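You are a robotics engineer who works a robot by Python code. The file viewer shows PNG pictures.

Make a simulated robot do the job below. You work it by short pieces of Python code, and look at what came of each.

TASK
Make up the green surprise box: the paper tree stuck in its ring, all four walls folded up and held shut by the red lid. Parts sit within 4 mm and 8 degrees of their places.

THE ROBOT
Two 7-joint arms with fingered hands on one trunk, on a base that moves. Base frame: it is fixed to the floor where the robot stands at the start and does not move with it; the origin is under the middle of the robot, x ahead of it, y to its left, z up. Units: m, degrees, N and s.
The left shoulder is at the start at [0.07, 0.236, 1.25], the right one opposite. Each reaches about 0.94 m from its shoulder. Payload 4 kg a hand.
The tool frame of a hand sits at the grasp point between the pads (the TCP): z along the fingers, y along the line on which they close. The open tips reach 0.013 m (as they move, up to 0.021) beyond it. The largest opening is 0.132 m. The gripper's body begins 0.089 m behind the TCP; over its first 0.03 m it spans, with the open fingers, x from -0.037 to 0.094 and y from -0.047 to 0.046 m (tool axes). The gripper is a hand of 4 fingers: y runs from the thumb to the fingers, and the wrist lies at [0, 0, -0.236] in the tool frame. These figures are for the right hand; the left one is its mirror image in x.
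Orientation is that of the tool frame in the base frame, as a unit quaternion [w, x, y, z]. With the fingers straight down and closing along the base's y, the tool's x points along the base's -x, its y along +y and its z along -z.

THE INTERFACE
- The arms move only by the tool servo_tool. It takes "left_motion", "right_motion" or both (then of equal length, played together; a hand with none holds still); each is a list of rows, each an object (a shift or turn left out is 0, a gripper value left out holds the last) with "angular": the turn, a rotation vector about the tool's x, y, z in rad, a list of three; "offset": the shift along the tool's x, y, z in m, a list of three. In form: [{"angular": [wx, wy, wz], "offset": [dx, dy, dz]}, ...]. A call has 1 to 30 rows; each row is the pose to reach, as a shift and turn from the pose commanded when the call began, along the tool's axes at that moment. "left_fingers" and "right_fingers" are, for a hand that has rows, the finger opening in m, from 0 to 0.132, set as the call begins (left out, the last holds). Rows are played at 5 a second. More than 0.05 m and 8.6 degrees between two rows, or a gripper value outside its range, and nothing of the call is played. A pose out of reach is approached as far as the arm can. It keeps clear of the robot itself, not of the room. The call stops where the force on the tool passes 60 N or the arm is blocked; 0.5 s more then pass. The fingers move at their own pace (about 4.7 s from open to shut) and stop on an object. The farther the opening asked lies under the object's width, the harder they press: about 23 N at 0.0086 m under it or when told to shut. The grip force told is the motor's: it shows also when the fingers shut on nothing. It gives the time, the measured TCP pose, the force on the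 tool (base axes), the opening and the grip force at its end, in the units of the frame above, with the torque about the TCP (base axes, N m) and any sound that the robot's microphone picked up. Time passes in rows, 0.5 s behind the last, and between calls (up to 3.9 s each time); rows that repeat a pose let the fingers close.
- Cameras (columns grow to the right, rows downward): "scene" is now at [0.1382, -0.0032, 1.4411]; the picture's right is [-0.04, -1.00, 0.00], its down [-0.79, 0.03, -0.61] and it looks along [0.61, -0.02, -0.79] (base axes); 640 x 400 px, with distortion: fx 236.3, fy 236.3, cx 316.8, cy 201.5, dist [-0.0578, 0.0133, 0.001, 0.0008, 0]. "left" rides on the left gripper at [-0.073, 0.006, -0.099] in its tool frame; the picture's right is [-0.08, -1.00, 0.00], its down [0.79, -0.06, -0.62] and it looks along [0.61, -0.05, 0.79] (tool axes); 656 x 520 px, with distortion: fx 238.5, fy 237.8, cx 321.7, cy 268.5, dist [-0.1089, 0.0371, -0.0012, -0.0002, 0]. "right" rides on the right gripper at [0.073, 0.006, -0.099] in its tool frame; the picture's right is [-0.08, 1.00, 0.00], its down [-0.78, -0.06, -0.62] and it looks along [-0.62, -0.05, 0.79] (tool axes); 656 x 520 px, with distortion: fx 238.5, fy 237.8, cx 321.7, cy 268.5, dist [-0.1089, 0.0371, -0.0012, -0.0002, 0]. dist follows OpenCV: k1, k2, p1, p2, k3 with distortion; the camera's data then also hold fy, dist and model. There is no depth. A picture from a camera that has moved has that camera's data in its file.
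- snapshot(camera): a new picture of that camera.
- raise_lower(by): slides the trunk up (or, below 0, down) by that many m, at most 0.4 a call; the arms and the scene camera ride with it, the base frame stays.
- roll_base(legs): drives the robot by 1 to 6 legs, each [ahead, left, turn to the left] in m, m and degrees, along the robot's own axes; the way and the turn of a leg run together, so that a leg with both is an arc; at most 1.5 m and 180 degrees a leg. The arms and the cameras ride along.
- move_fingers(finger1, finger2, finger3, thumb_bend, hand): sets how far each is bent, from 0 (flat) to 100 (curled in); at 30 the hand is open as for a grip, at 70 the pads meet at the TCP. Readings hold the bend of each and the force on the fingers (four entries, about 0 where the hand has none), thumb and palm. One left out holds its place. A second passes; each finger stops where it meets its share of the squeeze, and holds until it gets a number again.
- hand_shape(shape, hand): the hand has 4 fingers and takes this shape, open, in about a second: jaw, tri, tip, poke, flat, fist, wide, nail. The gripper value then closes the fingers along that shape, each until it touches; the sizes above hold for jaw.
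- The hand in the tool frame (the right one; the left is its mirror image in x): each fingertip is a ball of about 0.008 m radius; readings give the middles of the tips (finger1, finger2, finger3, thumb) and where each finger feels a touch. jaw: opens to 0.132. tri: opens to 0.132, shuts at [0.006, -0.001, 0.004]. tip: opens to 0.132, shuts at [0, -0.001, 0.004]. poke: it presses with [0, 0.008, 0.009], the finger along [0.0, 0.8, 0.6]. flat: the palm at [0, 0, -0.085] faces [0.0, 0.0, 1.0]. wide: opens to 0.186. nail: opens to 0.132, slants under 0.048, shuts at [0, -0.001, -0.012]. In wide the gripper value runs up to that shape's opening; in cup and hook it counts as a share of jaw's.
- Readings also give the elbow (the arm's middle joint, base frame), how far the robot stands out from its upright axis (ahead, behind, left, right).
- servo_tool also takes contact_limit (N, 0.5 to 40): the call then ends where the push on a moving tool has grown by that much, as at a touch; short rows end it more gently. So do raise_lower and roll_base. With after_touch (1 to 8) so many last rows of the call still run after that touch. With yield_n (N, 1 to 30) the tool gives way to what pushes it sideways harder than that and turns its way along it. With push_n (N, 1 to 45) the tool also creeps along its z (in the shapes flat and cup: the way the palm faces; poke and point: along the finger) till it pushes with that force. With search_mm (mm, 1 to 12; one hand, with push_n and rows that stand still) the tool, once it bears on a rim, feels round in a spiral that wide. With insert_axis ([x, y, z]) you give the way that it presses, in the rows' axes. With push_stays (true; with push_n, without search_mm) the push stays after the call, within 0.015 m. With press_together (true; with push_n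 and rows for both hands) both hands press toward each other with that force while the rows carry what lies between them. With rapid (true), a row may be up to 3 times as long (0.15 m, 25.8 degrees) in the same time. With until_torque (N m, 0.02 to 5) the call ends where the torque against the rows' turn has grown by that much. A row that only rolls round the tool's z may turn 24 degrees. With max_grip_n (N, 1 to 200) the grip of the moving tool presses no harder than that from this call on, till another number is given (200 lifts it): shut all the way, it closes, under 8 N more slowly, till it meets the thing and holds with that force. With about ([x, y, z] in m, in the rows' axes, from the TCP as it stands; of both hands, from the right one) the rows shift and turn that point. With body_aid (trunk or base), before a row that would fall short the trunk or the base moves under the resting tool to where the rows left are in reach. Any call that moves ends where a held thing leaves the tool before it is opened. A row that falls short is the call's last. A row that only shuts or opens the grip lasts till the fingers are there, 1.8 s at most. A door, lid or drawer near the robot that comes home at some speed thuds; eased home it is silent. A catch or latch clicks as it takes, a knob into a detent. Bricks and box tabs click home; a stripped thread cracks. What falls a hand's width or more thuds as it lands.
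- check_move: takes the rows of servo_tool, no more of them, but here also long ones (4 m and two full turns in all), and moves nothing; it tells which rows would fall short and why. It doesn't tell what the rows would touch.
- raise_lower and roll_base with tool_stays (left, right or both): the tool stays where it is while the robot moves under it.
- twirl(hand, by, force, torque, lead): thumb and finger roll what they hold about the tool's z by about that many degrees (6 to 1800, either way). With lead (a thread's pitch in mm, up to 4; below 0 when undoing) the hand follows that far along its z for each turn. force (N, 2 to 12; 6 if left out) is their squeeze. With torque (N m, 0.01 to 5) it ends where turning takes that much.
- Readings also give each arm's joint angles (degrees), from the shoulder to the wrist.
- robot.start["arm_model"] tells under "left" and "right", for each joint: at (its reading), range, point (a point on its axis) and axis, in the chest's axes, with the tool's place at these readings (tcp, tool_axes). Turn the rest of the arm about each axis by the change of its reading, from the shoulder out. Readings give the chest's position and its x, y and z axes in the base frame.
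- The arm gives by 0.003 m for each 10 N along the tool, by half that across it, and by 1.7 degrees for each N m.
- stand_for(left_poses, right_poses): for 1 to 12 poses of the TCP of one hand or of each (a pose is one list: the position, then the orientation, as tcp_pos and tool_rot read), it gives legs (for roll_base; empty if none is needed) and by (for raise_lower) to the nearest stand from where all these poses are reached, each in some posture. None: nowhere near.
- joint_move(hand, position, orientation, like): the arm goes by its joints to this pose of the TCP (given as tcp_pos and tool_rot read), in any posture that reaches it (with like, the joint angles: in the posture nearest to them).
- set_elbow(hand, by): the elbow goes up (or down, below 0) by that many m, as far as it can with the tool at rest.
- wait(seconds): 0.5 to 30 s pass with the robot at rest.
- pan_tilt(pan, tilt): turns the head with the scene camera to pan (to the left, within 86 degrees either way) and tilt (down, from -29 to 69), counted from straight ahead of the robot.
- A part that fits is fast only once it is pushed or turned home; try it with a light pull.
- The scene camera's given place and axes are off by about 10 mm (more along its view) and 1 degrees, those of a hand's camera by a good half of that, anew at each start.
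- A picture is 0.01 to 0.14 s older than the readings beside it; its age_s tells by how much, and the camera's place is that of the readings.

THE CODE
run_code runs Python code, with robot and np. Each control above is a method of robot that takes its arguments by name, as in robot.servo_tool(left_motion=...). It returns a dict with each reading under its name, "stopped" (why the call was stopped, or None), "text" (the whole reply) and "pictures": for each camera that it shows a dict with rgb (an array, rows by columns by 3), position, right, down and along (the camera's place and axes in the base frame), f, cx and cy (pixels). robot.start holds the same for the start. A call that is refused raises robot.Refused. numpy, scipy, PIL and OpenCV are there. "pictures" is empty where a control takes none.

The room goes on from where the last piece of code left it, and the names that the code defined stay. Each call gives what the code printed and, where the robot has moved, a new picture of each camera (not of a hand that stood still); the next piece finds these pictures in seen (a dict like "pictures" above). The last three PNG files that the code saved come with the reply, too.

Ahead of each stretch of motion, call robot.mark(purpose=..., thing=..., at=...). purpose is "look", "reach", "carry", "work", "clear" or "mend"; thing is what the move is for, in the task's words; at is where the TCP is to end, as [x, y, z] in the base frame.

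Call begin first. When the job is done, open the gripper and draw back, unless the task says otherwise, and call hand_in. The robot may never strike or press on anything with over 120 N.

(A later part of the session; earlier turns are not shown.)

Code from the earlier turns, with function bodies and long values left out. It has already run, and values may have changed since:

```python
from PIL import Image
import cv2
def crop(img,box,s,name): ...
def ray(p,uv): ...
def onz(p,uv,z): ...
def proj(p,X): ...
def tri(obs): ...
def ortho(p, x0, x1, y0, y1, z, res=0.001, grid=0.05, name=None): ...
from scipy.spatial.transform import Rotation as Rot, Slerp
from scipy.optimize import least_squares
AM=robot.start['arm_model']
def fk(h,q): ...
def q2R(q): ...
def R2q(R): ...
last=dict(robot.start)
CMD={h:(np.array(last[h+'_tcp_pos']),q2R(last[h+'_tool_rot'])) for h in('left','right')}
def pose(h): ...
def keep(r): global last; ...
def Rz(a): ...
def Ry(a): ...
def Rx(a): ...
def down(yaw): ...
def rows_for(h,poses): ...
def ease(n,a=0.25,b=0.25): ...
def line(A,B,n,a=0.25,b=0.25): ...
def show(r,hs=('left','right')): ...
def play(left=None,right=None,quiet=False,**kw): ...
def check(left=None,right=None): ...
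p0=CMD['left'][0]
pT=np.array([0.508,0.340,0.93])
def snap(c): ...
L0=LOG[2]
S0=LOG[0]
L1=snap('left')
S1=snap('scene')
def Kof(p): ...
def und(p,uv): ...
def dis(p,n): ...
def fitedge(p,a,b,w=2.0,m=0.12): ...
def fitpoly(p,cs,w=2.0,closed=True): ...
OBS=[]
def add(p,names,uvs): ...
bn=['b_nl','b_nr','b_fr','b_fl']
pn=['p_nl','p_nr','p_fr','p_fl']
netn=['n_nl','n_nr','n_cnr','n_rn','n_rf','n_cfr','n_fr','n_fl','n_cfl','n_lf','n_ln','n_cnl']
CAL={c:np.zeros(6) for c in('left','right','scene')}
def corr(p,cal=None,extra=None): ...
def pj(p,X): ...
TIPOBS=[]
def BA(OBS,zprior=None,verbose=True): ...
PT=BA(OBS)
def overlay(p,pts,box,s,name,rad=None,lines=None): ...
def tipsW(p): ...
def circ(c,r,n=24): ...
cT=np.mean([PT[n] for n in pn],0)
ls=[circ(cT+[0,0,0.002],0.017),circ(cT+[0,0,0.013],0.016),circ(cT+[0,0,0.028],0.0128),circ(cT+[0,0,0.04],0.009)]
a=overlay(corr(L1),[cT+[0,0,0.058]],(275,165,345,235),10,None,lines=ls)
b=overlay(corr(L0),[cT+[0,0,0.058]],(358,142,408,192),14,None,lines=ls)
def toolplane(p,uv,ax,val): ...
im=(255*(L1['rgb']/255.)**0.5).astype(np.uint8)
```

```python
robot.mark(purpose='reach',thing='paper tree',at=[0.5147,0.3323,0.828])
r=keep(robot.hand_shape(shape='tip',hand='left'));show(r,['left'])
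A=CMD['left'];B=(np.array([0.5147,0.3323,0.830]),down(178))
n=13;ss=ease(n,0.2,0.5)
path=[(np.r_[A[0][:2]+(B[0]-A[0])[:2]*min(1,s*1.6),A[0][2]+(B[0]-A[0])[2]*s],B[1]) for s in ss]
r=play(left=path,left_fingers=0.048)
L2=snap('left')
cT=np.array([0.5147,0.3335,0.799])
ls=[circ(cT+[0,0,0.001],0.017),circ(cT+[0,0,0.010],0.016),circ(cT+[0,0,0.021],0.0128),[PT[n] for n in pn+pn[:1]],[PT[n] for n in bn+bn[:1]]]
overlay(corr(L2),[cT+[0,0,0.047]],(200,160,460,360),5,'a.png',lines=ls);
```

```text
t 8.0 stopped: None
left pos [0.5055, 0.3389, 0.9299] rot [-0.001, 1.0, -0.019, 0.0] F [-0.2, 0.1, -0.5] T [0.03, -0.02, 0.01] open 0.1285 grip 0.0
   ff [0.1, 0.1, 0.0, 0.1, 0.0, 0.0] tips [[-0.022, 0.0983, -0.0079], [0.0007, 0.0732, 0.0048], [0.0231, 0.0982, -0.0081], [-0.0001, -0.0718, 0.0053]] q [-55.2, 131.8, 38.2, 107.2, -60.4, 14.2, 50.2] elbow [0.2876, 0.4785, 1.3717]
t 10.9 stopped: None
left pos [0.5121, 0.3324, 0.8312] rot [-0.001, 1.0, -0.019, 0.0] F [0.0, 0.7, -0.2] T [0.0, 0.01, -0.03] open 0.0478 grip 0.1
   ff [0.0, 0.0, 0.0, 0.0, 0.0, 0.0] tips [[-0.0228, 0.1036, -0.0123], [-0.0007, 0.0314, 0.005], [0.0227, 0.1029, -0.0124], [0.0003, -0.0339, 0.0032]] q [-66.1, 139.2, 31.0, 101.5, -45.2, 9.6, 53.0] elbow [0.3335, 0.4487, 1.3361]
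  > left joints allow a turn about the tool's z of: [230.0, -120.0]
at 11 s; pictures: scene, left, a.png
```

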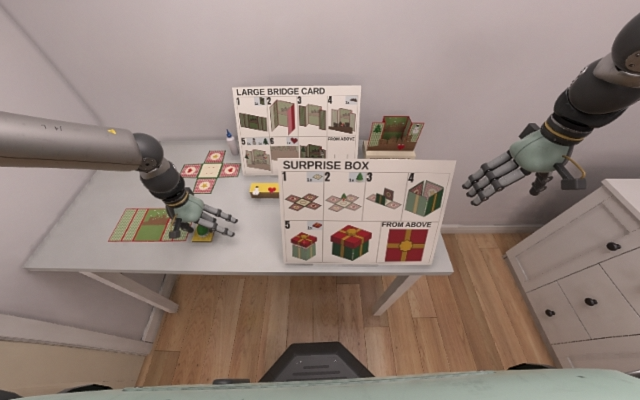

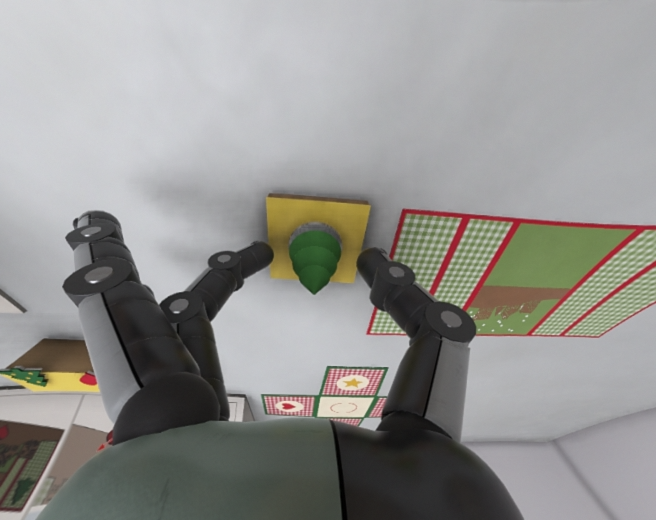

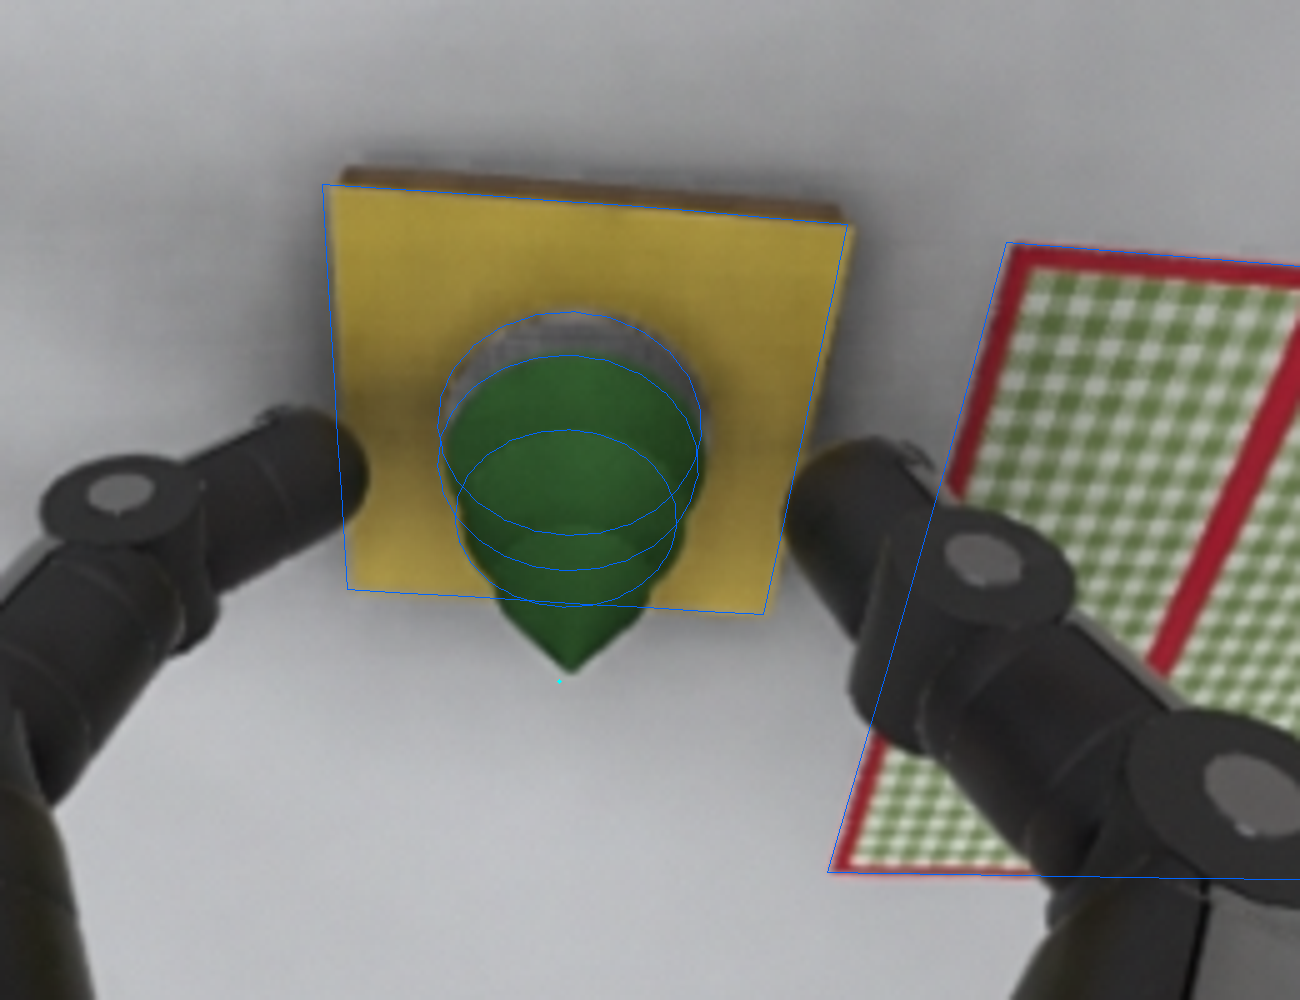

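```python
add(L2,pn,fitpoly(L2,np.array([(853,228),(327,187),(346,590),(770,615)])/5+[199.5,159.5],1.3))
q=fitpoly(L2,[(640,225),(402,208),(366,334.5),(590,336.5)],1.5,closed=False);add(L2,['b_nr','b_fr'],q)
q=fitpoly(L2,[(376,396),(388,367),(326.5,365.5),(319,395)],1.3,closed=False);add(L2,['n_nl','n_nr'],q)
PT=BA(OBS)
print(np.mean([PT[n] for n in pn],0),np.mean([PT[n] for n in netn],0))
print(tri([(corr(L1),(306.5,218.3)),(corr(L0),(390,175)),(corr(L2),(313.7,294.5))]))
for p in (L0,L1,L2):
    st=p['state'];t_,R_,_=fk('left',st['left_joint angles']);Ax=np.array(st['chest axes']).T
    print(p['extra'],p['tcp'],st['chest position']+Ax@t_)
```

```text
left 10.9 ['p_nl', 'p_nr', 'p_fr', 'p_fl'] [[370.6, 204.7], [265.7, 196.6], [269.6, 277.5], [353.0, 282.6]]
left 10.9 ['b_nr', 'b_fr'] [[402.1, 208.1], [365.6, 334.7]]
left 10.9 ['n_nl', 'n_nr'] [[388.3, 366.8], [326.7, 365.3]]
rms 0.39358243467812776
{'left': array([ 0.004 , -0.0039, -0.0052,  0.0039,  0.0044, -0.0018]), 'right': array([ 0.,  0.,  0.,  0., -0.,  0.]), 'scene': array([-0.0007, -0.0012, -0.0006, -0.0109,  0.0061,  0.002 ])}
[0.0008 0.0031 0.004  0.0026 0.0039 0.0048 0.0042 0.0042 0.006  0.0072
 0.0072 0.0072 0.0033 0.0043 0.0051 0.004  0.0048 0.0054]
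{'b': np.float64(0.7922890365533347), 'n': np.float64(0.7912965462062033), 'p': np.float64(0.7997132158556951)} [0.0052 0.0053 0.0052]
[0.5145 0.3338 0.7997] [0.7949 0.3821 0.7913]
(array([0.5148, 0.3337, 0.8461]), [0.0007, 0.001, 0.0007])
[ 0.     -0.      0.     -0.0001  0.     -0.0002] [0.5237 0.431  1.0774] [0.5194 0.4307 1.08  ]
[ 0.      0.0002 -0.      0.0004  0.0003  0.0006] [0.5053 0.3389 0.9298] [0.503  0.3396 0.9331]
[-0.     -0.0002  0.     -0.0004 -0.0002 -0.0003] [0.5121 0.3324 0.8312] [0.5094 0.3321 0.8338]
at 11 s; pictures: none, as the robot has not moved
```

```python
A=CMD['left'];B=(A[0]+[0.0026,0.0002,-0.004],A[1])
r=play(left=line(A,B,2,0,0)+[B]*12,left_fingers=0.0,max_grip_n=6)
L3=snap('left')
overlay(corr(L3),[cT+[0,0,0.047]],(200,160,460,360),5,'a.png',lines=ls);
```

```text
t 13.8 stopped: None
left pos [0.5142, 0.332, 0.8263] rot [-0.001, 1.0, -0.019, 0.0] F [0.2, -0.2, 2.1] T [0.02, -0.01, 0.01] open 0.0252 grip 5.2
   ff [0.0, 4.7, 0.1, 0.1, 4.0, 0.0] tips [[-0.0227, 0.085, 0.0007], [0.0, 0.0194, 0.0053], [0.024, 0.085, -0.001], [0.0006, -0.0222, 0.0025]] q [-66.4, 140.3, 29.8, 100.7, -43.5, 10.0, 53.4] elbow [0.3366, 0.445, 1.3362]
  > left_mean force: [-0.1, -0.42, 1.19]
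  > left_touch: [-, [-0.0006, 0.0133, 0.0085], -, [-0.0003, -0.0149, 0.0076]]
  > right_mean force: [-0.25, 0.07, -0.19]
  > left joints allow a turn about the tool's z of: [230.0, -110.0]
at 14 s; pictures: scene, left, a.png
```

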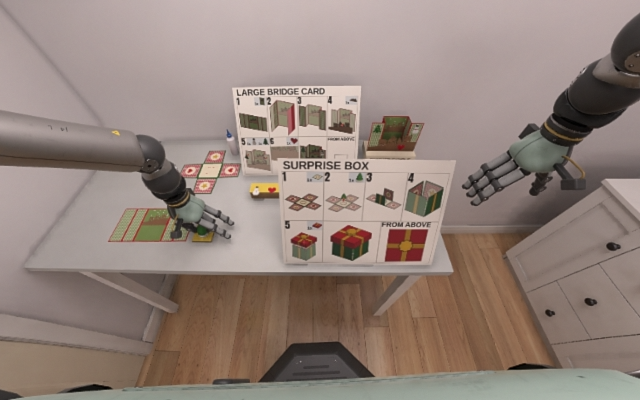

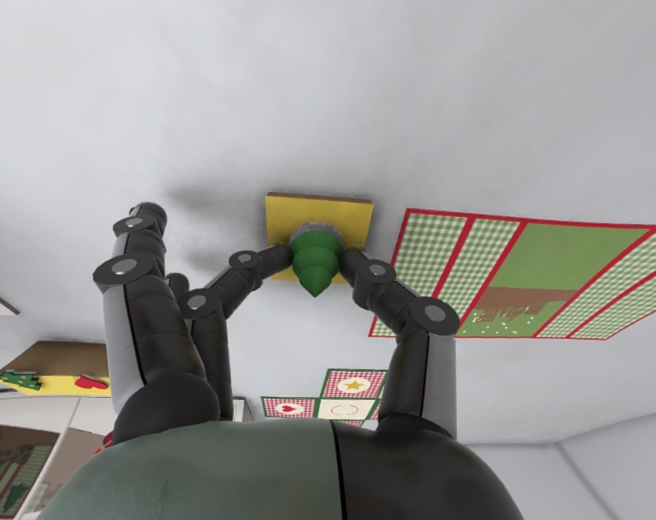

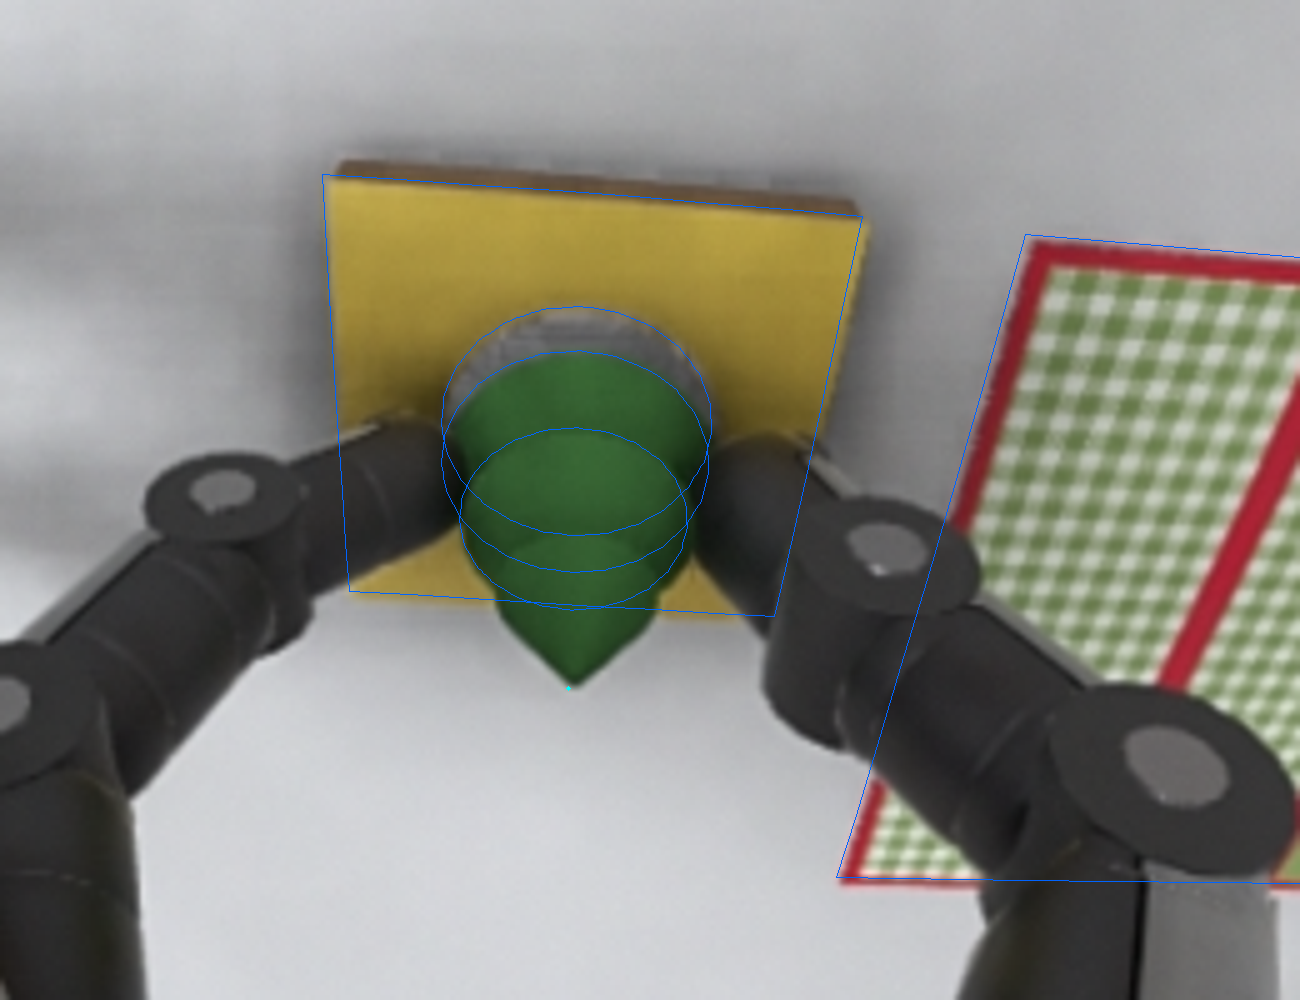

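```python
def jac(h,q):
    t,R,pts=fk(h,q);J=np.zeros((6,7))
    for i in range(7):
        q2=np.array(q,float);q2[i]+=0.01;t2,R2,_=fk(h,q2)
        J[:3,i]=(t2-t)/np.radians(0.01);J[3:,i]=Rot.from_matrix(R2@R.T).as_rotvec()/np.radians(0.01)
    return t,R,J
def follow(h,q,path,chest,yaw=0):
    q=np.array(q,float);lim=np.array(AM[h]['range']);out=[];Rc=Rz(yaw)
    for p,R in path:
        for it in range(5):
            t,Rr,J=jac(h,q);e=np.r_[Rc.T@(p-chest)-t,Rot.from_matrix(Rc.T@R@Rr.T).as_rotvec()]
            if np.linalg.norm(e)<2e-4:break
            for k in range(3):
                dq=np.degrees(J.T@np.linalg.solve(J@J.T+1e-4*np.eye(6),e))
                bad=((q+dq<lim[:,0])&(dq<0))|((q+dq>lim[:,1])&(dq>0))
                if not bad.any():break
                J[:,bad]=0
            q=q+dq
        out.append((q.copy(),fk(h,q)[2]@Rc.T+chest,np.linalg.norm(e)))
    return out
ch=np.array(last['chest position'])
pth=[(p0+(pT-p0)*s,down(178*s)) for s in ease(27,0.15,0.2)]+line((pT,down(178)),(np.array([0.5147,0.3323,0.83]),down(178)),8)
o=follow('left',robot.start['left_joint angles'],pth,ch)
for i in (12,26,-1):print(o[i][0].round(1),o[i][1][3])
c0=corr(L0)
for uv in [(308,314),(246,310),(236,290),(228,220),(255,372)]: print(uv,onz(c0,uv,0))
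d=ray(c0,(60,397));print('handle',c0['position']+d*(0.82-c0['position'][1])/d[1])
print('corner',onz(corr(L1),(518,394),0.792),onz(corr(L1),(650,293),0.792),onz(corr(L1),(260,392),0.792))
print('card2',onz(corr(L1),(254,337),0.792),onz(corr(L1),(264.5,388),0.792),'glue',onz(corr(L1),(290,372),0.792),'card1 back',onz(corr(L1),(103,256),0.792),onz(c0,(496,236),0.792))
sc=corr(S0)
for uv in [(278,158),(456,160.5)]:
    d=ray(sc,uv);print([ (sc['position']+d*(x-sc['position'][0])/d[0]).round(3) for x in(0.49,0.51)])
```

```text
[-42.9 132.5  30.4 102.2 -63.1  24.8 -47.9] [0.2574 0.4795 1.4142]
[-59.2 130.3  43.3 105.1 -63.8  13.2  48.5] [0.2888 0.485  1.356 ]
[-66.  141.5  28.1 100.1 -41.9  11.3  54. ] [0.3378 0.4389 1.3416]
(308, 314) [-0.7478  0.421   0.    ]
(246, 310) [-0.745   0.8786  0.    ]
(236, 290) [-0.5464  0.9238  0.    ]
(228, 220) [-0.017   0.8962  0.    ]
(255, 372) [-1.6652  0.9055  0.    ]
handle [0.1896 0.82   1.0265]
corner [0.9924 0.8618 0.792 ] [0.639  0.8457 0.792 ] [0.9705 0.2281 0.792 ]
card2 [0.7603 0.2452 0.792 ] [0.9492 0.2408 0.792 ] glue [0.874  0.3003 0.792 ] card1 back [0.6017 0.0671 0.792 ] [0.4096 0.0762 0.792 ]
[array([0.49 , 0.058, 1.12 ]), array([0.51 , 0.062, 1.102])]
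[array([ 0.49 , -0.314,  1.102]), array([ 0.51 , -0.332,  1.083])]
at 14 s; pictures: none, as the robot has not moved
```

```python
def Rs(az,al,roll=0):
    a,l=np.radians([az,al]);z=np.array([np.sin(l)*np.cos(a),np.sin(l)*np.sin(a),-np.cos(l)]);x=np.array([np.cos(l)*np.cos(a),np.cos(l)*np.sin(a),np.sin(l)])
    return np.c_[x,np.cross(z,x),z]@Rz(roll)
def tent(xf,xt,xb,y0,y1,zt):
    out=[]
    for y in np.arange(y0,y1+0.005,0.01):
        for s in np.linspace(0,1,30):
            out+= [[xf+(xt-xf)*s,y,0.792+(zt-0.792)*s],[xb+(xt-xb)*s,y,0.792+(zt-0.792)*s]]
    return np.array(out)
from scipy.spatial import cKDTree
CARD1=cKDTree(tent(0.405,0.50,0.60,-0.335,0.075,1.11));CARD2=cKDTree(tent(0.76,0.855,0.95,-0.175,0.245,1.11))
def armclear(pts):
    seg=np.r_[np.linspace(pts[2],pts[3],12),np.linspace(pts[3],pts[5],12),np.linspace(pts[5],pts[6],3)]
    rad=np.r_[np.linspace(0.07,0.08,12),np.linspace(0.08,0.055,12),[0.055]*3]
    return round(float((CARD1.query(seg)[0]-rad).min()),3),round(float((CARD2.query(seg)[0]-rad).min()),3)
qr=last['right_joint angles'];ql=last['left_joint angles']
for bx,by,dz in[(0.19,0.27,0),(0.19,0.27,0.1),(0.17,0.29,0.1)]:
    sh=np.array([bx,by,dz]);chs=ch+sh
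    pr=np.array([0.444,-0.424,1.155])+[bx,by,0]
    pth=[(pr,down(0))]
    tgt=np.array([0.62,0.30,1.15])
    for s in np.linspace(0,1,25): pth.append((pr+(tgt-pr)*s,Ry(-40*s)@down(180*s)))
    pth+=line(pth[-1],(np.array([0.65,0.39,0.81]),Rs(0,55)),10)
    pth+=line(pth[-1],(np.array([0.73,0.39,0.83]),Rs(0,55)),3)
    o=follow('right',qr,pth,chs)
    print(sh)
    for i in(0,8,16,25,30,35,38):print('  R',o[i][0].round(0),o[i][1][3].round(3),o[i][1][5].round(3),round(o[i][2],4),armclear(o[i][1]))
    pl=np.array([0.514+bx,0.332+by,0.926])
    pth=[(pl,down(178))]+line((pl,down(178)),(np.array([0.795,0.382,0.82]),down(178)),10)
    o=follow('left',ql,pth,chs)
    for i in(0,10):print('  L',o[i][0].round(0),o[i][1][3].round(3),round(o[i][2],4))
```

```text
[0.19 0.27 0.  ]
  R [-10. 140.   9. 109. -65.  44.  38.] [ 0.336 -0.185  1.513] [ 0.634 -0.154  1.391] 0.0 (0.208, 0.261)
  R [ -6. 142.  22. 129. -51.  33.  17.] [ 0.317 -0.17   1.53 ] [ 0.582 -0.022  1.385] 0.0 (0.185, 0.288)
  R [-27. 147.  62. 138. -63.  17. -11.] [ 0.411 -0.134  1.518] [0.525 0.13  1.366] 0.0001 (0.164, 0.314)
  R [-39. 147.  78. 143. -75.   1. -71.] [ 0.457 -0.13   1.488] [0.497 0.146 1.35 ] 0.1568 (0.159, 0.324)
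  R [-39. 147.  78. 153. -75.  -7. -62.] [ 0.457 -0.13   1.488] [0.458 0.129 1.316] 0.2833 (0.123, 0.341)
  R [-39. 147.  64. 153. -75. -25. -63.] [ 0.462 -0.133  1.482] [0.478 0.1   1.277] 0.4316 (0.082, 0.304)
  R [-39. 147.  63. 153. -75. -26. -63.] [ 0.463 -0.133  1.482] [0.479 0.098 1.275] 0.4216 (0.081, 0.303)
  L [-53. 138.  30. 106. -52.  18.  54.] [0.492 0.723 1.393] 0.0
  L [-60. 146.  41. 109. -51.  13.  67.] [0.531 0.683 1.38 ] 0.1783
[0.19 0.27 0.1 ]
  R [-18. 133.   8. 115. -58.  30.  44.] [ 0.364 -0.216  1.572] [ 0.634 -0.154  1.391] 0.0002 (0.208, 0.261)
  R [-19. 140.  20. 134. -46.  16.  20.] [ 0.374 -0.184  1.6  ] [ 0.582 -0.022  1.385] 0.0 (0.185, 0.288)
  R [-50. 147.  68. 142. -72.  -3.  -6.] [ 0.502 -0.132  1.541] [0.525 0.13  1.366] 0.0 (0.164, 0.314)
  R [-50. 147.  68. 143. -72. -17. -74.] [ 0.501 -0.132  1.542] [0.523 0.128 1.365] 0.181 (0.172, 0.311)
  R [-50. 147.  44. 144. -54. -41. -83.] [ 0.505 -0.138  1.532] [0.523 0.085 1.283] 0.2969 (0.094, 0.268)
  R [-50. 147.  42. 144. -54. -48. -83.] [ 0.505 -0.139  1.531] [0.522 0.078 1.277] 0.4491 (0.093, 0.264)
  R [-50. 147.  43. 142. -54. -47. -84.] [ 0.505 -0.138  1.531] [0.532 0.083 1.282] 0.432 (0.103, 0.257)
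  L [-66. 142.  28. 100. -41.  11.  54.] [0.529 0.708 1.44 ] 0.0
  L [-66. 144.  38. 108. -47.   7.  64.] [0.537 0.694 1.447] 0.2214
[0.17 0.29 0.1 ]
  R [-18. 133.   8. 115. -58.  30.  44.] [ 0.344 -0.196  1.572] [ 0.614 -0.134  1.391] 0.0002 (0.198, 0.276)
  R [-19. 140.  19. 133. -46.  16.  19.] [ 0.354 -0.165  1.599] [ 0.568 -0.007  1.385] 0.0 (0.18, 0.299)
  R [-44. 147.  59. 141. -64.  -3. -10.] [ 0.462 -0.114  1.562] [0.518 0.137 1.366] 0.0 (0.164, 0.321)
  R [-56. 147.  71. 140. -76. -20. -75.] [ 0.5   -0.111  1.516] [0.514 0.153 1.355] 0.1528 (0.168, 0.312)
  R [-66. 147.  62. 143. -76. -43. -72.] [ 0.525 -0.113  1.464] [0.499 0.129 1.273] 0.2501 (0.087, 0.285)
  R [-66. 147.  57. 143. -76. -53. -71.] [ 0.526 -0.114  1.462] [0.495 0.114 1.254] 0.4071 (0.068, 0.281)
  R [-66. 147.  57. 142. -76. -53. -71.] [ 0.526 -0.114  1.462] [0.499 0.116 1.256] 0.3939 (0.074, 0.277)
  L [-66. 142.  28. 100. -41.  11.  54.] [0.509 0.728 1.44 ] 0.0
  L [-66. 144.  40. 108. -48.   8.  64.] [0.517 0.713 1.447] 0.2421
at 14 s; pictures: none, as the robot has not moved
```

```python
def allik(h,p,R,chest,yaw=0,n=40,seed=0):
    rng=np.random.default_rng(seed);lim=np.array(AM[h]['range']);Rc=Rz(yaw);out=[]
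    def f(q):
        t,Rr,_=fk(h,q);return np.r_[Rc.T@(p-chest)-t,0.3*Rot.from_matrix(Rc.T@R@Rr.T).as_rotvec()]
    for k in range(n):
        so=least_squares(f,rng.uniform(lim[:,0]+1,lim[:,1]-1),bounds=(lim[:,0],lim[:,1]),max_nfev=40)
        if so.cost<1e-7: out.append((so.x,fk(h,so.x)[2]@Rc.T+chest))
    return sorted(out,key=lambda o:-o[1][3][2])
sh=np.array([0.19,0.27,0.0])
print('left');check(left=[(np.array([0.514,0.332,0.92]),down(178)),(np.array([0.795,0.382,0.90])-sh,down(178)),(np.array([0.795,0.382,0.82])-sh,down(178))])
print('right');check(right=[(np.array([0.444,-0.424,1.16]),down(0)),(np.array([0.45,-0.2,1.16]),Ry(-20)@down(90)),(np.array([0.66,0.30,1.15])-sh,Rs(0,40)),(np.array([0.65,0.39,0.81])-sh,Rs(0,55)),(np.array([0.73,0.39,0.83])-sh,Rs(0,55))])
for q,pts in allik('right',np.array([0.65,0.37,0.81]),Rs(15,55),ch+sh): print(q.round(0),pts[3].round(3),armclear(pts))
print()
for q,pts in allik('left',np.array([0.795,0.382,0.82]),down(178),ch+sh,n=20): print(q.round(0),pts[3].round(3),armclear(pts))
```

```text
left
left hand would fall short: row 2, 3 (row 2: joint 1, 2 at its end (1 is at the shoulder); short by 0.133 m and 0.0 degrees; another posture of the arm reaches the last pose; with body_aid the robot looks for a place from which the rows are in reach)
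left fingertips at the last pose, as now bent (base frame): [[0.577, 0.029, 0.821], [0.602, 0.094, 0.816], [0.623, 0.027, 0.821], [0.604, 0.135, 0.818]]
right
right hand would fall short: row 3, 4, 5 (row 3: joint 1, 7 at its end (1 is at the shoulder); short by 0.086 m and 99.0 degrees; another posture of the arm reaches the last pose; with body_aid the robot looks for a place from which the rows are in reach)
right fingertips at the last pose, as now bent (base frame): [[0.556, 0.045, 0.848], [0.543, 0.045, 0.829], [0.529, 0.045, 0.81], [0.542, 0.194, 0.83]]
[  71.   -7. -119.  101.  -78.  -78.  -78.] [0.579 0.101 1.128] (-0.029, 0.19)
[  66.    3. -114.  105.  -53.  -83. -110.] [0.575 0.046 1.102] (-0.051, 0.186)
[  66.    7. -117.  107.  -26.  -84. -135.] [0.574 0.022 1.1  ] (-0.053, 0.187)
[  66.    7. -118.  108.  -17.  -84. -142.] [0.573 0.017 1.099] (-0.053, 0.187)
[  66.    8. -124.  108.   17.  -84. -171.] [0.57  0.012 1.093] (-0.059, 0.188)
[  66.    8. -125.  108.   17.  -84. -171.] [0.57  0.012 1.093] (-0.059, 0.188)
[  42.    7. -113.  101.   81.  -71.  111.] [0.484 0.018 0.984] (-0.075, 0.236)
[  37.    8. -107.  101.   80.  -68.  106.] [0.462 0.015 0.968] (-0.075, 0.236)
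[  31.    8. -100.  101.   78.  -63.  101.] [0.435 0.013 0.95 ] (-0.063, 0.236)
[-22. -17. -43. 106.  39. -30.  56.] [0.158 0.155 0.941] (0.142, 0.236)
[ 13.   6. -81. 103.  69. -51.  87.] [0.347 0.025 0.914] (-0.003, 0.236)
[  3.   3. -70. 104.  62. -45.  79.] [0.293 0.045 0.905] (0.035, 0.236)
[  2.   2. -69. 104.  61. -44.  78.] [0.285 0.049 0.904] (0.041, 0.236)

[  95.   12. -125.   72.  -59.   15.   60.] [0.605 0.553 1.264] (0.34, 0.085)
[ 77.  17. -88.  63. -83. -11.  43.] [0.593 0.573 1.174] (0.34, 0.085)
[  29.   -5.  -14.   80.    7. -110.  -84.] [0.457 0.464 0.966] (0.291, 0.085)
at 14 s; pictures: scene
```

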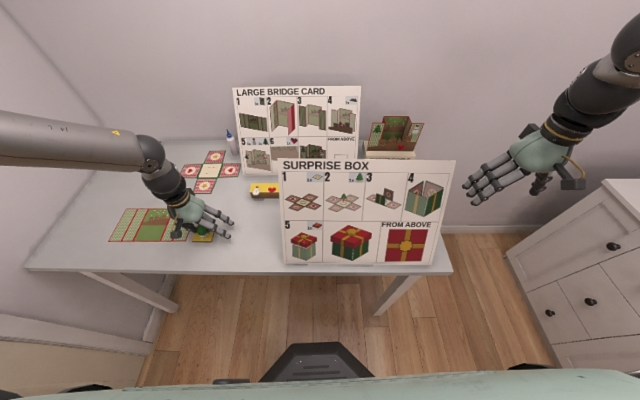

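```python
_M={h:(np.array(AM[h]['point']),np.array(AM[h]['axis'])/np.linalg.norm(AM[h]['axis'],axis=1)[:,None],np.array(AM[h]['at']),np.array(AM[h]['tcp']),Rot.from_matrix(np.array(AM[h]['tool_axes']).T).as_matrix()) for h in AM}
def skew(a): return np.array([[0,-a[2],a[1]],[a[2],0,-a[0]],[-a[1],a[0],0]])
def fkv(h,Q):
    Pn,An,at,tcp,Rt=_M[h];Q=np.atleast_2d(Q);N=len(Q)
    R=np.tile(np.eye(3),(N,1,1));t=np.zeros((N,3));pts=[];ax=[]
    for i in range(7):
        pts.append(R@Pn[i]+t);ax.append(R@An[i]);th=np.radians(Q[:,i]-at[i])[:,None,None];K=skew(An[i])
        Ri=np.eye(3)+np.sin(th)*K+(1-np.cos(th))*(K@K)
        t=t+np.einsum('nij,nj->ni',R,Pn[i]-Ri@Pn[i]);R=R@Ri
    return R@tcp+t,R@Rt,np.stack(pts,1),np.stack(ax,1)
LIM=np.array(AM['left']['range'])
def ikv(h,p,R,chest,yaw=0,Q=None,n=300,it=40,marg=3):
    Rc=Rz(yaw);pc=Rc.T@(np.array(p)-chest);Rg=Rc.T@R
    if Q is None:
        Q=np.random.default_rng(0).uniform([-30,-20,-145,20,-80,-100,-170],[165,85,60,140,80,100,170],(n,7))
    Q=np.atleast_2d(np.array(Q,float))
    for k in range(it):
        t,Rr,pts,ax=fkv(h,Q)
        e=np.c_[pc-t,0.3*Rot.from_matrix(Rg@Rr.transpose(0,2,1)).as_rotvec()]
        J=np.concatenate([np.cross(ax,t[:,None]-pts),0.3*ax],2).transpose(0,2,1)
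        for rep in range(2):
            dq=np.degrees((J.transpose(0,2,1)@np.linalg.solve(J@J.transpose(0,2,1)+2e-4*np.eye(6),e[...,None]))[...,0])
            bad=((Q<=LIM[:,0]+marg)&(dq<0))|((Q>=LIM[:,1]-marg)&(dq>0));J=J*(~bad)[:,None,:]
        dq*=np.minimum(1,20/np.maximum(np.abs(dq).max(1),1e-9))[:,None]
        Q=np.clip(Q+dq,LIM[:,0]+marg,LIM[:,1]-marg)
    ok=np.linalg.norm(e,axis=1)<1e-3
    return Q[ok],pts[ok]@Rc.T+chest
def summ(h,p,R,chest,yaw=0):
    Q,pts=ikv(h,p,R,chest,yaw,n=150)
    m=Q[:,1]<90;Q=Q[m];pts=pts[m]
    if not len(Q): return 'none'
    i=np.argsort(-pts[:,3,2]);cl=[min(armclear(x)) for x in pts]
    return f'n={len(Q)} top q={Q[i[0]].round(0)} el={pts[i[0],3].round(2)} cl={cl[i[0]]} | by height '+' '.join(f'{pts[j,3,2]:.2f}:{cl[j]:.2f}' for j in i[::max(1,len(i)//7)])
for sh,yaw in [((0.19,0.27,0.12),0),((0.19,0.33,0.1),0),((0.15,0.33,0.05),0),((0.17,0.36,0.1),-12)]:
    c_=ch+sh;print(sh,yaw)
    for az in(0,25,45):
        u=np.array([np.cos(np.radians(az)),np.sin(np.radians(az)),0])
        print(' scoop',az,summ('right',np.array([0.785,0.40,0.81])-0.135*u,Rs(az,52),c_,yaw))
    print(' left',summ('left',[0.795,0.382,0.82],down(178),c_,yaw))
    print(' lid',summ('right',[0.72,-0.285,0.82],down(180),c_,yaw))
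    print(' lidon',summ('right',[0.74,0.36,0.87],down(180),c_,yaw))
```

```text
(0.19, 0.27, 0.12) 0
 scoop 0 n=126 top q=[  58.  -20. -127.   68.  -61.  -71.  -84.] el=[0.52 0.18 1.19] cl=0.048 | by height 1.19:0.05 1.19:0.05 1.13:-0.06 1.11:-0.06 1.07:-0.02 1.05:0.16 1.05:0.16
 scoop 25 n=120 top q=[  68.    2. -144.   93.   15.  -64. -154.] el=[0.57 0.04 1.22] cl=-0.005 | by height 1.22:-0.01 1.20:-0.02 1.20:-0.03 1.14:-0.07 1.07:-0.04 1.06:0.11 1.04:0.09 1.02:0.04
 scoop 45 n=69 top q=[  62.   23. -132.   92.   23.  -32.  169.] el=[ 0.54 -0.08  1.2 ] cl=-0.033 | by height 1.20:-0.03 1.15:-0.07 1.08:-0.06 1.05:0.03 1.04:0.03 1.04:0.02 1.03:0.01 1.02:-0.01
 left n=89 top q=[  86.    2. -144.   59.  -39.   21.   67.] el=[0.61 0.5  1.32] cl=0.085 | by height 1.32:0.09 1.31:0.09 1.27:0.09 1.23:0.09 1.20:0.09 1.14:0.09 1.09:0.09 1.08:0.09
 lid n=113 top q=[  84.   47. -144.   56.  -35.   25. -156.] el=[ 0.51 -0.21  1.32] cl=0.07 | by height 1.32:0.07 1.31:0.06 1.30:0.05 1.24:0.06 1.21:0.03 1.13:-0.06 1.10:-0.07 1.09:-0.07
 lidon n=101 top q=[  88.  -20. -140.   54.  -46.   25.  -95.] el=[0.58 0.17 1.34] cl=0.093 | by height 1.34:0.09 1.28:0.09 1.25:0.09 1.12:0.01 1.11:0.03 1.11:0.03 1.11:0.02 1.10:0.02
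(0.19, 0.33, 0.1) 0
 scoop 0 n=124 top q=[  66.  -20. -136.   80.  -76.  -65.  -58.] el=[0.54 0.23 1.2 ] cl=0.102 | by height 1.20:0.10 1.17:0.05 1.13:-0.04 1.11:-0.05 1.08:-0.05 1.04:0.21 1.03:0.19 1.01:0.07
 scoop 25 n=76 top q=[  59.   21. -133.  101.   36.  -57.  169.] el=[ 0.54 -0.01  1.17] cl=-0.051 | by height 1.17:-0.05 1.10:-0.06 1.06:-0.03 1.05:0.12 1.05:0.12 1.03:0.11 1.02:0.02 1.01:0.09
 scoop 45 n=62 top q=[  69.   30. -139.   99.   27.  -29.  169.] el=[ 0.54 -0.06  1.22] cl=-0.029 | by height 1.22:-0.03 1.17:-0.07 1.09:-0.06 1.05:-0.05 1.02:0.04 1.02:0.04 1.01:0.03 1.01:-0.01
 left n=89 top q=[  87.   -5. -144.   56.  -40.   24.   72.] el=[0.6  0.52 1.31] cl=0.085 | by height 1.31:0.09 1.30:0.09 1.26:0.09 1.23:0.09 1.20:0.09 1.12:0.09 1.08:0.09 1.07:0.09
 lid n=110 top q=[  82.   47. -144.   44.  -37.   33. -163.] el=[ 0.5  -0.15  1.29] cl=0.056 | by height 1.29:0.06 1.29:0.05 1.28:0.05 1.24:0.03 1.23:0.03 1.15:-0.04 1.11:-0.07 1.10:-0.07
 lidon n=107 top q=[  97.  -13. -144.   71.  -37.   23.  -89.] el=[0.6  0.19 1.37] cl=0.093 | by height 1.37:0.09 1.35:0.09 1.25:0.09 1.10:0.05 1.09:0.04 1.08:0.04 1.06:0.04 1.06:0.04
(0.15, 0.33, 0.05) 0
 scoop 0 n=125 top q=[  77.  -20. -135.   86.  -75.  -57.  -57.] el=[0.53 0.23 1.21] cl=0.102 | by height 1.21:0.10 1.18:0.07 1.10:-0.08 1.08:-0.08 1.07:-0.07 0.98:0.21 0.98:0.20 0.96:0.15
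 scoop 25 n=125 top q=[  81.   13. -144.  106.   14.  -61. -155.] el=[0.55 0.03 1.22] cl=-0.016 | by height 1.22:-0.02 1.20:-0.03 1.19:-0.04 1.13:-0.07 1.01:-0.02 0.99:0.12 0.97:0.02 0.96:0.10
 scoop 45 n=64 top q=[  71.   36. -127.  102.   13.  -27.  169.] el=[ 0.49 -0.09  1.19] cl=-0.058 | by height 1.19:-0.06 1.14:-0.07 1.04:-0.06 0.99:-0.05 0.97:0.04 0.97:0.04 0.96:-0.01 0.95:0.01
 left n=86 top q=[  90.   -7. -144.   49.  -44.   32.   68.] el=[0.56 0.5  1.28] cl=0.085 | by height 1.28:0.09 1.27:0.09 1.23:0.09 1.21:0.09 1.20:0.09 1.11:0.09 1.06:0.09 1.05:0.09
 lid n=97 top q=[  84.   42. -144.   35.  -44.   40. -167.] el=[ 0.48 -0.13  1.25] cl=0.027 | by height 1.25:0.03 1.25:0.03 1.25:0.03 1.22:0.01 1.20:-0.01 1.12:-0.07 1.09:-0.07 1.08:-0.07
 lidon n=107 top q=[ 101.  -13. -144.   65.  -39.   31.  -92.] el=[0.55 0.19 1.34] cl=0.093 | by height 1.34:0.09 1.33:0.09 1.24:0.08 1.09:0.06 1.07:0.05 1.06:0.07 1.04:0.05 1.04:0.05
(0.17, 0.36, 0.1) -12
 scoop 0 n=129 top q=[  68.  -20. -136.   80.  -53.  -66.  -86.] el=[0.5  0.19 1.21] cl=0.076 | by height 1.21:0.08 1.21:0.07 1.13:-0.03 1.10:-0.02 1.05:0.03 1.04:0.23 1.03:0.07 1.01:0.13
 scoop 25 n=121 top q=[  72.    6. -144.   95.   21.  -51. -167.] el=[0.5  0.03 1.22] cl=-0.031 | by height 1.22:-0.03 1.22:-0.03 1.22:-0.03 1.12:-0.03 1.03:0.13 1.03:0.13 1.02:0.12 1.00:0.09
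 scoop 45 n=66 top q=[  68.   23. -131.   90.   15.  -18.  169.] el=[ 0.46 -0.06  1.21] cl=-0.064 | by height 1.21:-0.06 1.17:-0.06 1.09:-0.05 1.02:-0.02 1.02:0.04 1.02:0.04 1.01:0.04 1.00:0.01
 left n=84 top q=[  90.    7. -144.   64.  -39.   20.   77.] el=[0.63 0.53 1.32] cl=0.085 | by height 1.32:0.09 1.30:0.09 1.24:0.09 1.20:0.09 1.18:0.09 1.09:0.09 1.06:0.09
 lid none
 lidon n=7 top q=[  58.  -20.  -43.   26.  -75.  -62. -169.] el=[0.5  0.19 1.2 ] cl=0.07 | by height 1.20:0.07 1.20:0.07 1.20:0.07 1.20:0.07 1.20:0.07 1.20:0.07 1.20:0.07
at 14 s; pictures: none, as the robot has not moved
```

```python
robot.mark(purpose='carry',thing='paper tree',at=[0.795,0.382,0.82])
A=CMD['left'];B=(A[0]+[0,0,0.025],A[1])
r=play(left=line(A,B,6,0.6,0.1))
L4=snap('left')
crop(L4['rgb'],(200,160,460,360),5,'a.png')
```

```text
t 15.5 stopped: None
left pos [0.5141, 0.3322, 0.8516] rot [-0.001, 1.0, -0.019, 0.001] F [0.0, -0.5, -0.2] T [-0.04, -0.01, 0.02] open 0.0217 grip 5.6
   ff [0.0, 4.8, 0.0, 0.0, 4.9, 0.0] tips [[-0.0229, 0.0795, 0.0028], [-0.0002, 0.0178, 0.0052], [0.0237, 0.0792, 0.0025], [0.0002, -0.02, 0.0027]] q [-62.7, 139.6, 29.7, 102.5, -45.5, 11.6, 53.6] elbow [0.3282, 0.4486, 1.3522]
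  > left_touch: [-, [-0.0013, 0.0135, 0.0054], -, [-0.0001, -0.0139, 0.005]]
  > left joints allow a turn about the tool's z of: [230.0, -120.0]
at 15 s; pictures: scene, left, a.png
```

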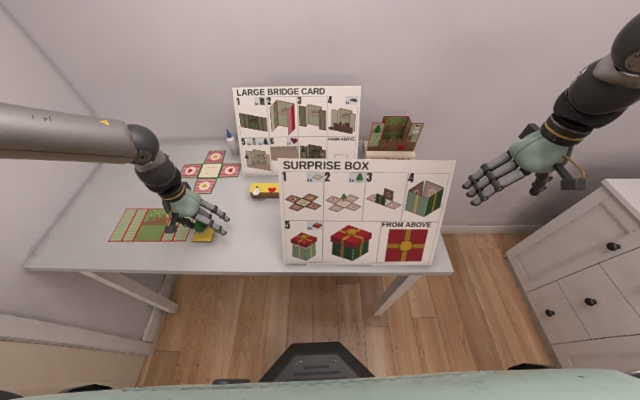

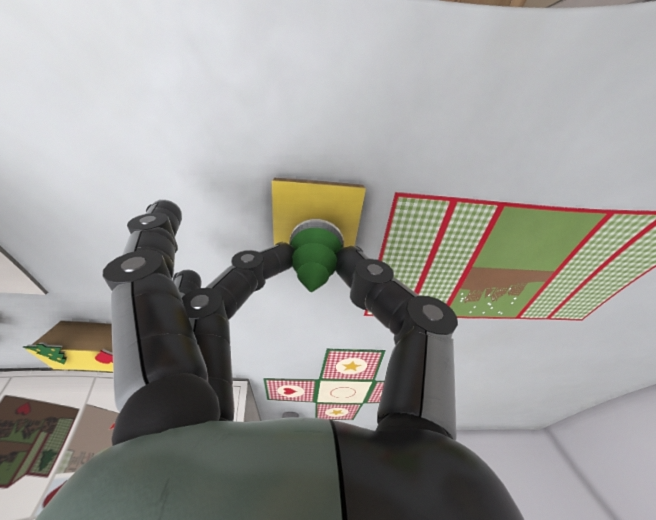

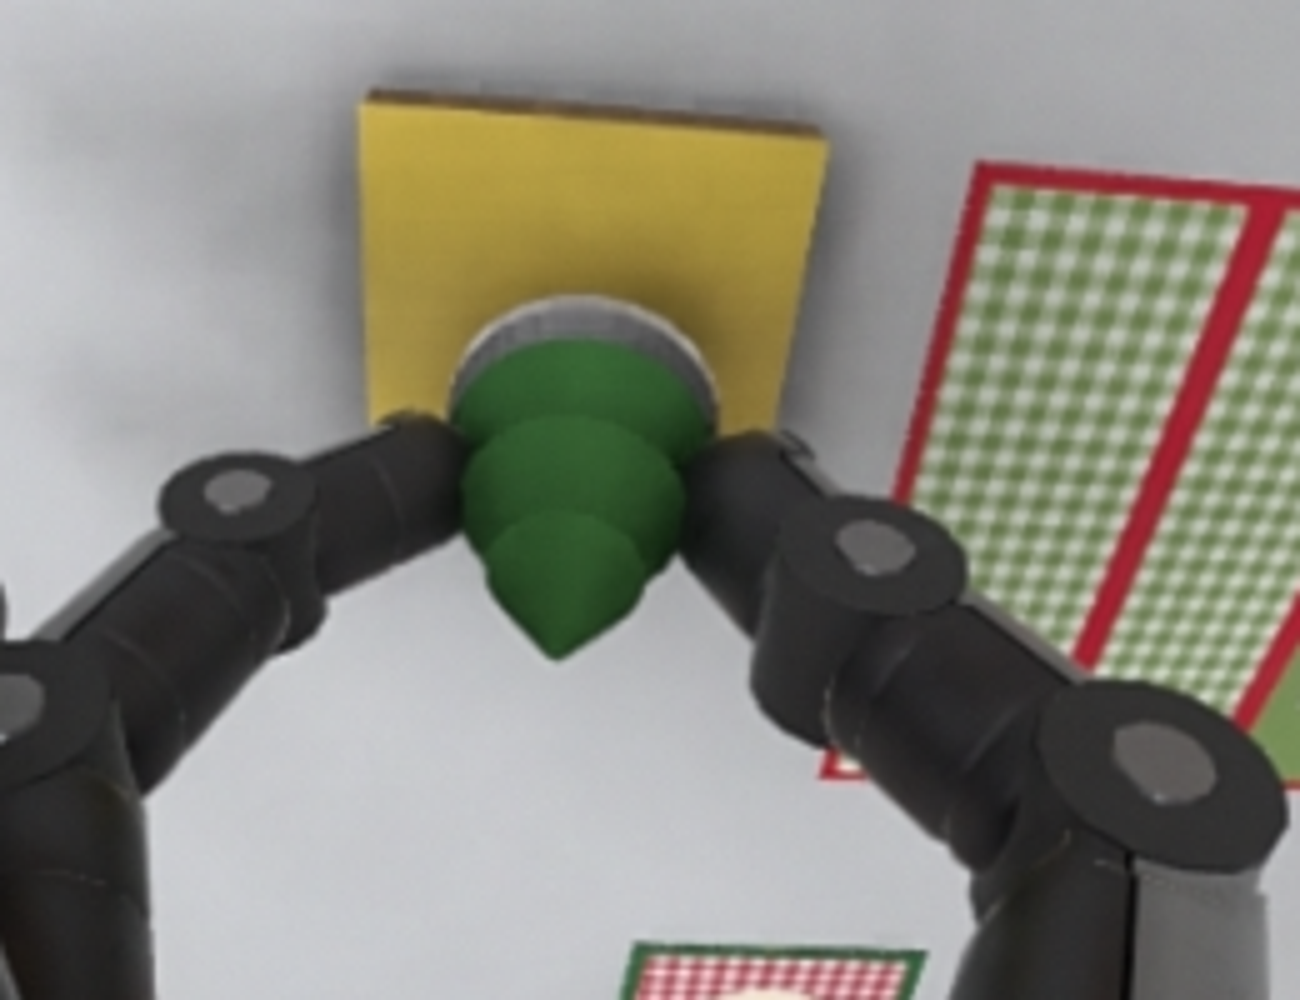

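```python
def body(r):
    old={h:pose(h) for h in CMD};keep(r)
    for h in CMD:
        p,R=pose(h);CMD[h]=(CMD[h][0]+p-old[h][0],R@old[h][1].T@CMD[h][1])
    show(r);print(last['chest position'],last['robot x, y, heading'],last['stands out'])
body(robot.raise_lower(by=0.11))
L5=snap('left');R1=snap('right');S2=snap('scene')
crop(L5['rgb'],(200,160,460,360),5,'a.png')
ch=np.array(last['chest position'])
def jsim(h,p,R,el=None,top=5):
    Q,pts=ikv(h,p,R,ch,marg=6);m=Q[:,1]<88;Q=Q[m];pts=pts[m];q0=np.array(last[h+'_joint angles']);out=[]
    for q,x in zip(Q,pts):
        t,Rr,pp,_=fkv(h,np.linspace(q0,q,30));t=t+ch;d=t[-1]-t[0];s=np.clip((t-t[0])@d/(d@d),0,1)
        dev=np.linalg.norm(t-t[0]-s[:,None]*d,axis=1).max()
        out.append((dev,t[:,2].min(),np.degrees(np.arccos(-Rr[:,2,2])).max(),q,x[3]))
    out.sort(key=lambda o:-o[4][2])
    for o in out[:60:60//top]:print(np.round(o[:3],3),o[3].round(0),o[4].round(2))
    return out
jsim('left',[0.56,0.36,0.96],down(178));print()
jsim('left',[0.56,0.45,0.96],down(178));print()
jsim('right',[0.55,-0.27,1.21],Rs(0,30));
```

```text
t 17.4 stopped: None
left pos [0.517, 0.3331, 0.9604] rot [-0.001, 1.0, -0.019, 0.0] F [-0.6, 0.2, -0.4] T [0.0, 0.0, -0.03] open 0.0217 grip 6.3
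   ff [0.0, 4.8, 0.0, 0.0, 4.9, 0.0] tips [[-0.0229, 0.0795, 0.0028], [-0.0002, 0.0178, 0.0052], [0.0229, 0.0793, 0.0045], [0.0002, -0.02, 0.0027]] q [-62.5, 139.8, 29.3, 102.6, -45.3, 11.7, 53.8] elbow [0.3281, 0.4453, 1.4626]
right pos [0.4451, -0.4257, 1.1648] rot [-0.002, 0.001, 1.0, 0.001] F [-1.1, 0.6, 0.2] T [0.0, 0.01, -0.01] open 0.1319 grip 0.1
   ff [0.0, 0.0, 0.0, 0.1, 0.1, 0.0] tips [[0.0228, 0.0737, 0.0048], [-0.0003, 0.0739, 0.0043], [-0.0224, 0.074, 0.0052], [-0.0005, -0.075, 0.0043]] q [-16.8, 133.2, 7.6, 114.8, -58.2, 30.9, 43.5] elbow [0.168, -0.4881, 1.581]
  > left_touch: [-, [-0.0011, 0.0132, 0.0059], -, [-0.0005, -0.0139, 0.0043]]
[0.0045, 0.0001, 1.3586] [-0.0005, 0.0005, 0.2] [0.569, 0.288, 0.532, 0.569]
[  1.074   0.883 174.31 ] [110. -10. 141.  90.  42.  19.  98.] [0.4  0.2  1.45]
[ 0.304  0.854 27.249] [ 109.   42. -141.   89.  -53.   15.   44.] [0.34 0.45 1.43]
[ 0.304  0.855 27.042] [ 109.   42. -141.   89.  -53.   15.   43.] [0.34 0.45 1.43]
[ 0.307  0.857 26.073] [ 108.   43. -138.   88.  -55.   14.   42.] [0.33 0.46 1.42]
[  1.041   0.898 175.78 ] [102. -16. 127.  88.  57.  13. 106.] [0.41 0.16 1.41]

code20:15: RuntimeWarning: invalid value encountered in arccos
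  out.append((dev,t[:,2].min(),np.degrees(np.arccos(-Rr[:,2,2])).max(),q,x[3]))
[  1.101   0.887 169.286] [109.   3. 141.  83.  40.  25.  89.] [0.41 0.27 1.45]
[ 0.27   0.849 22.593] [ 108.   49. -141.   80.  -55.   18.   30.] [0.31 0.48 1.41]
[ 0.27   0.85  22.411] [ 108.   49. -141.   80.  -56.   18.   29.] [0.31 0.48 1.41]
[ 0.272  0.853 21.422] [ 107.   50. -138.   80.  -57.   17.   28.] [0.31 0.49 1.41]
[  1.036   0.913 172.123] [ 96.  -6. 118.  78.  65.  12. 105.] [0.42 0.23 1.38]

[ 0.109  1.1   37.021] [ 149.   47. -141.  126.  -56.    0. -110.] [ 0.22 -0.48  1.56]
[ 0.108  1.1   36.666] [ 149.   48. -140.  126.  -57.    0. -110.] [ 0.22 -0.48  1.56]
[ 0.093  1.103 33.244] [ 142.   52. -130.  125.  -64.   -2. -112.] [ 0.23 -0.49  1.53]
[ 0.077  1.107 30.   ] [ 129.   57. -113.  125.  -75.   -4. -114.] [ 0.25 -0.51  1.48]
[ 0.075  1.108 30.   ] [ 125.   57. -108.  124.  -77.   -5. -114.] [ 0.25 -0.51  1.47]
at 17 s; pictures: scene, right, left, a.png
```

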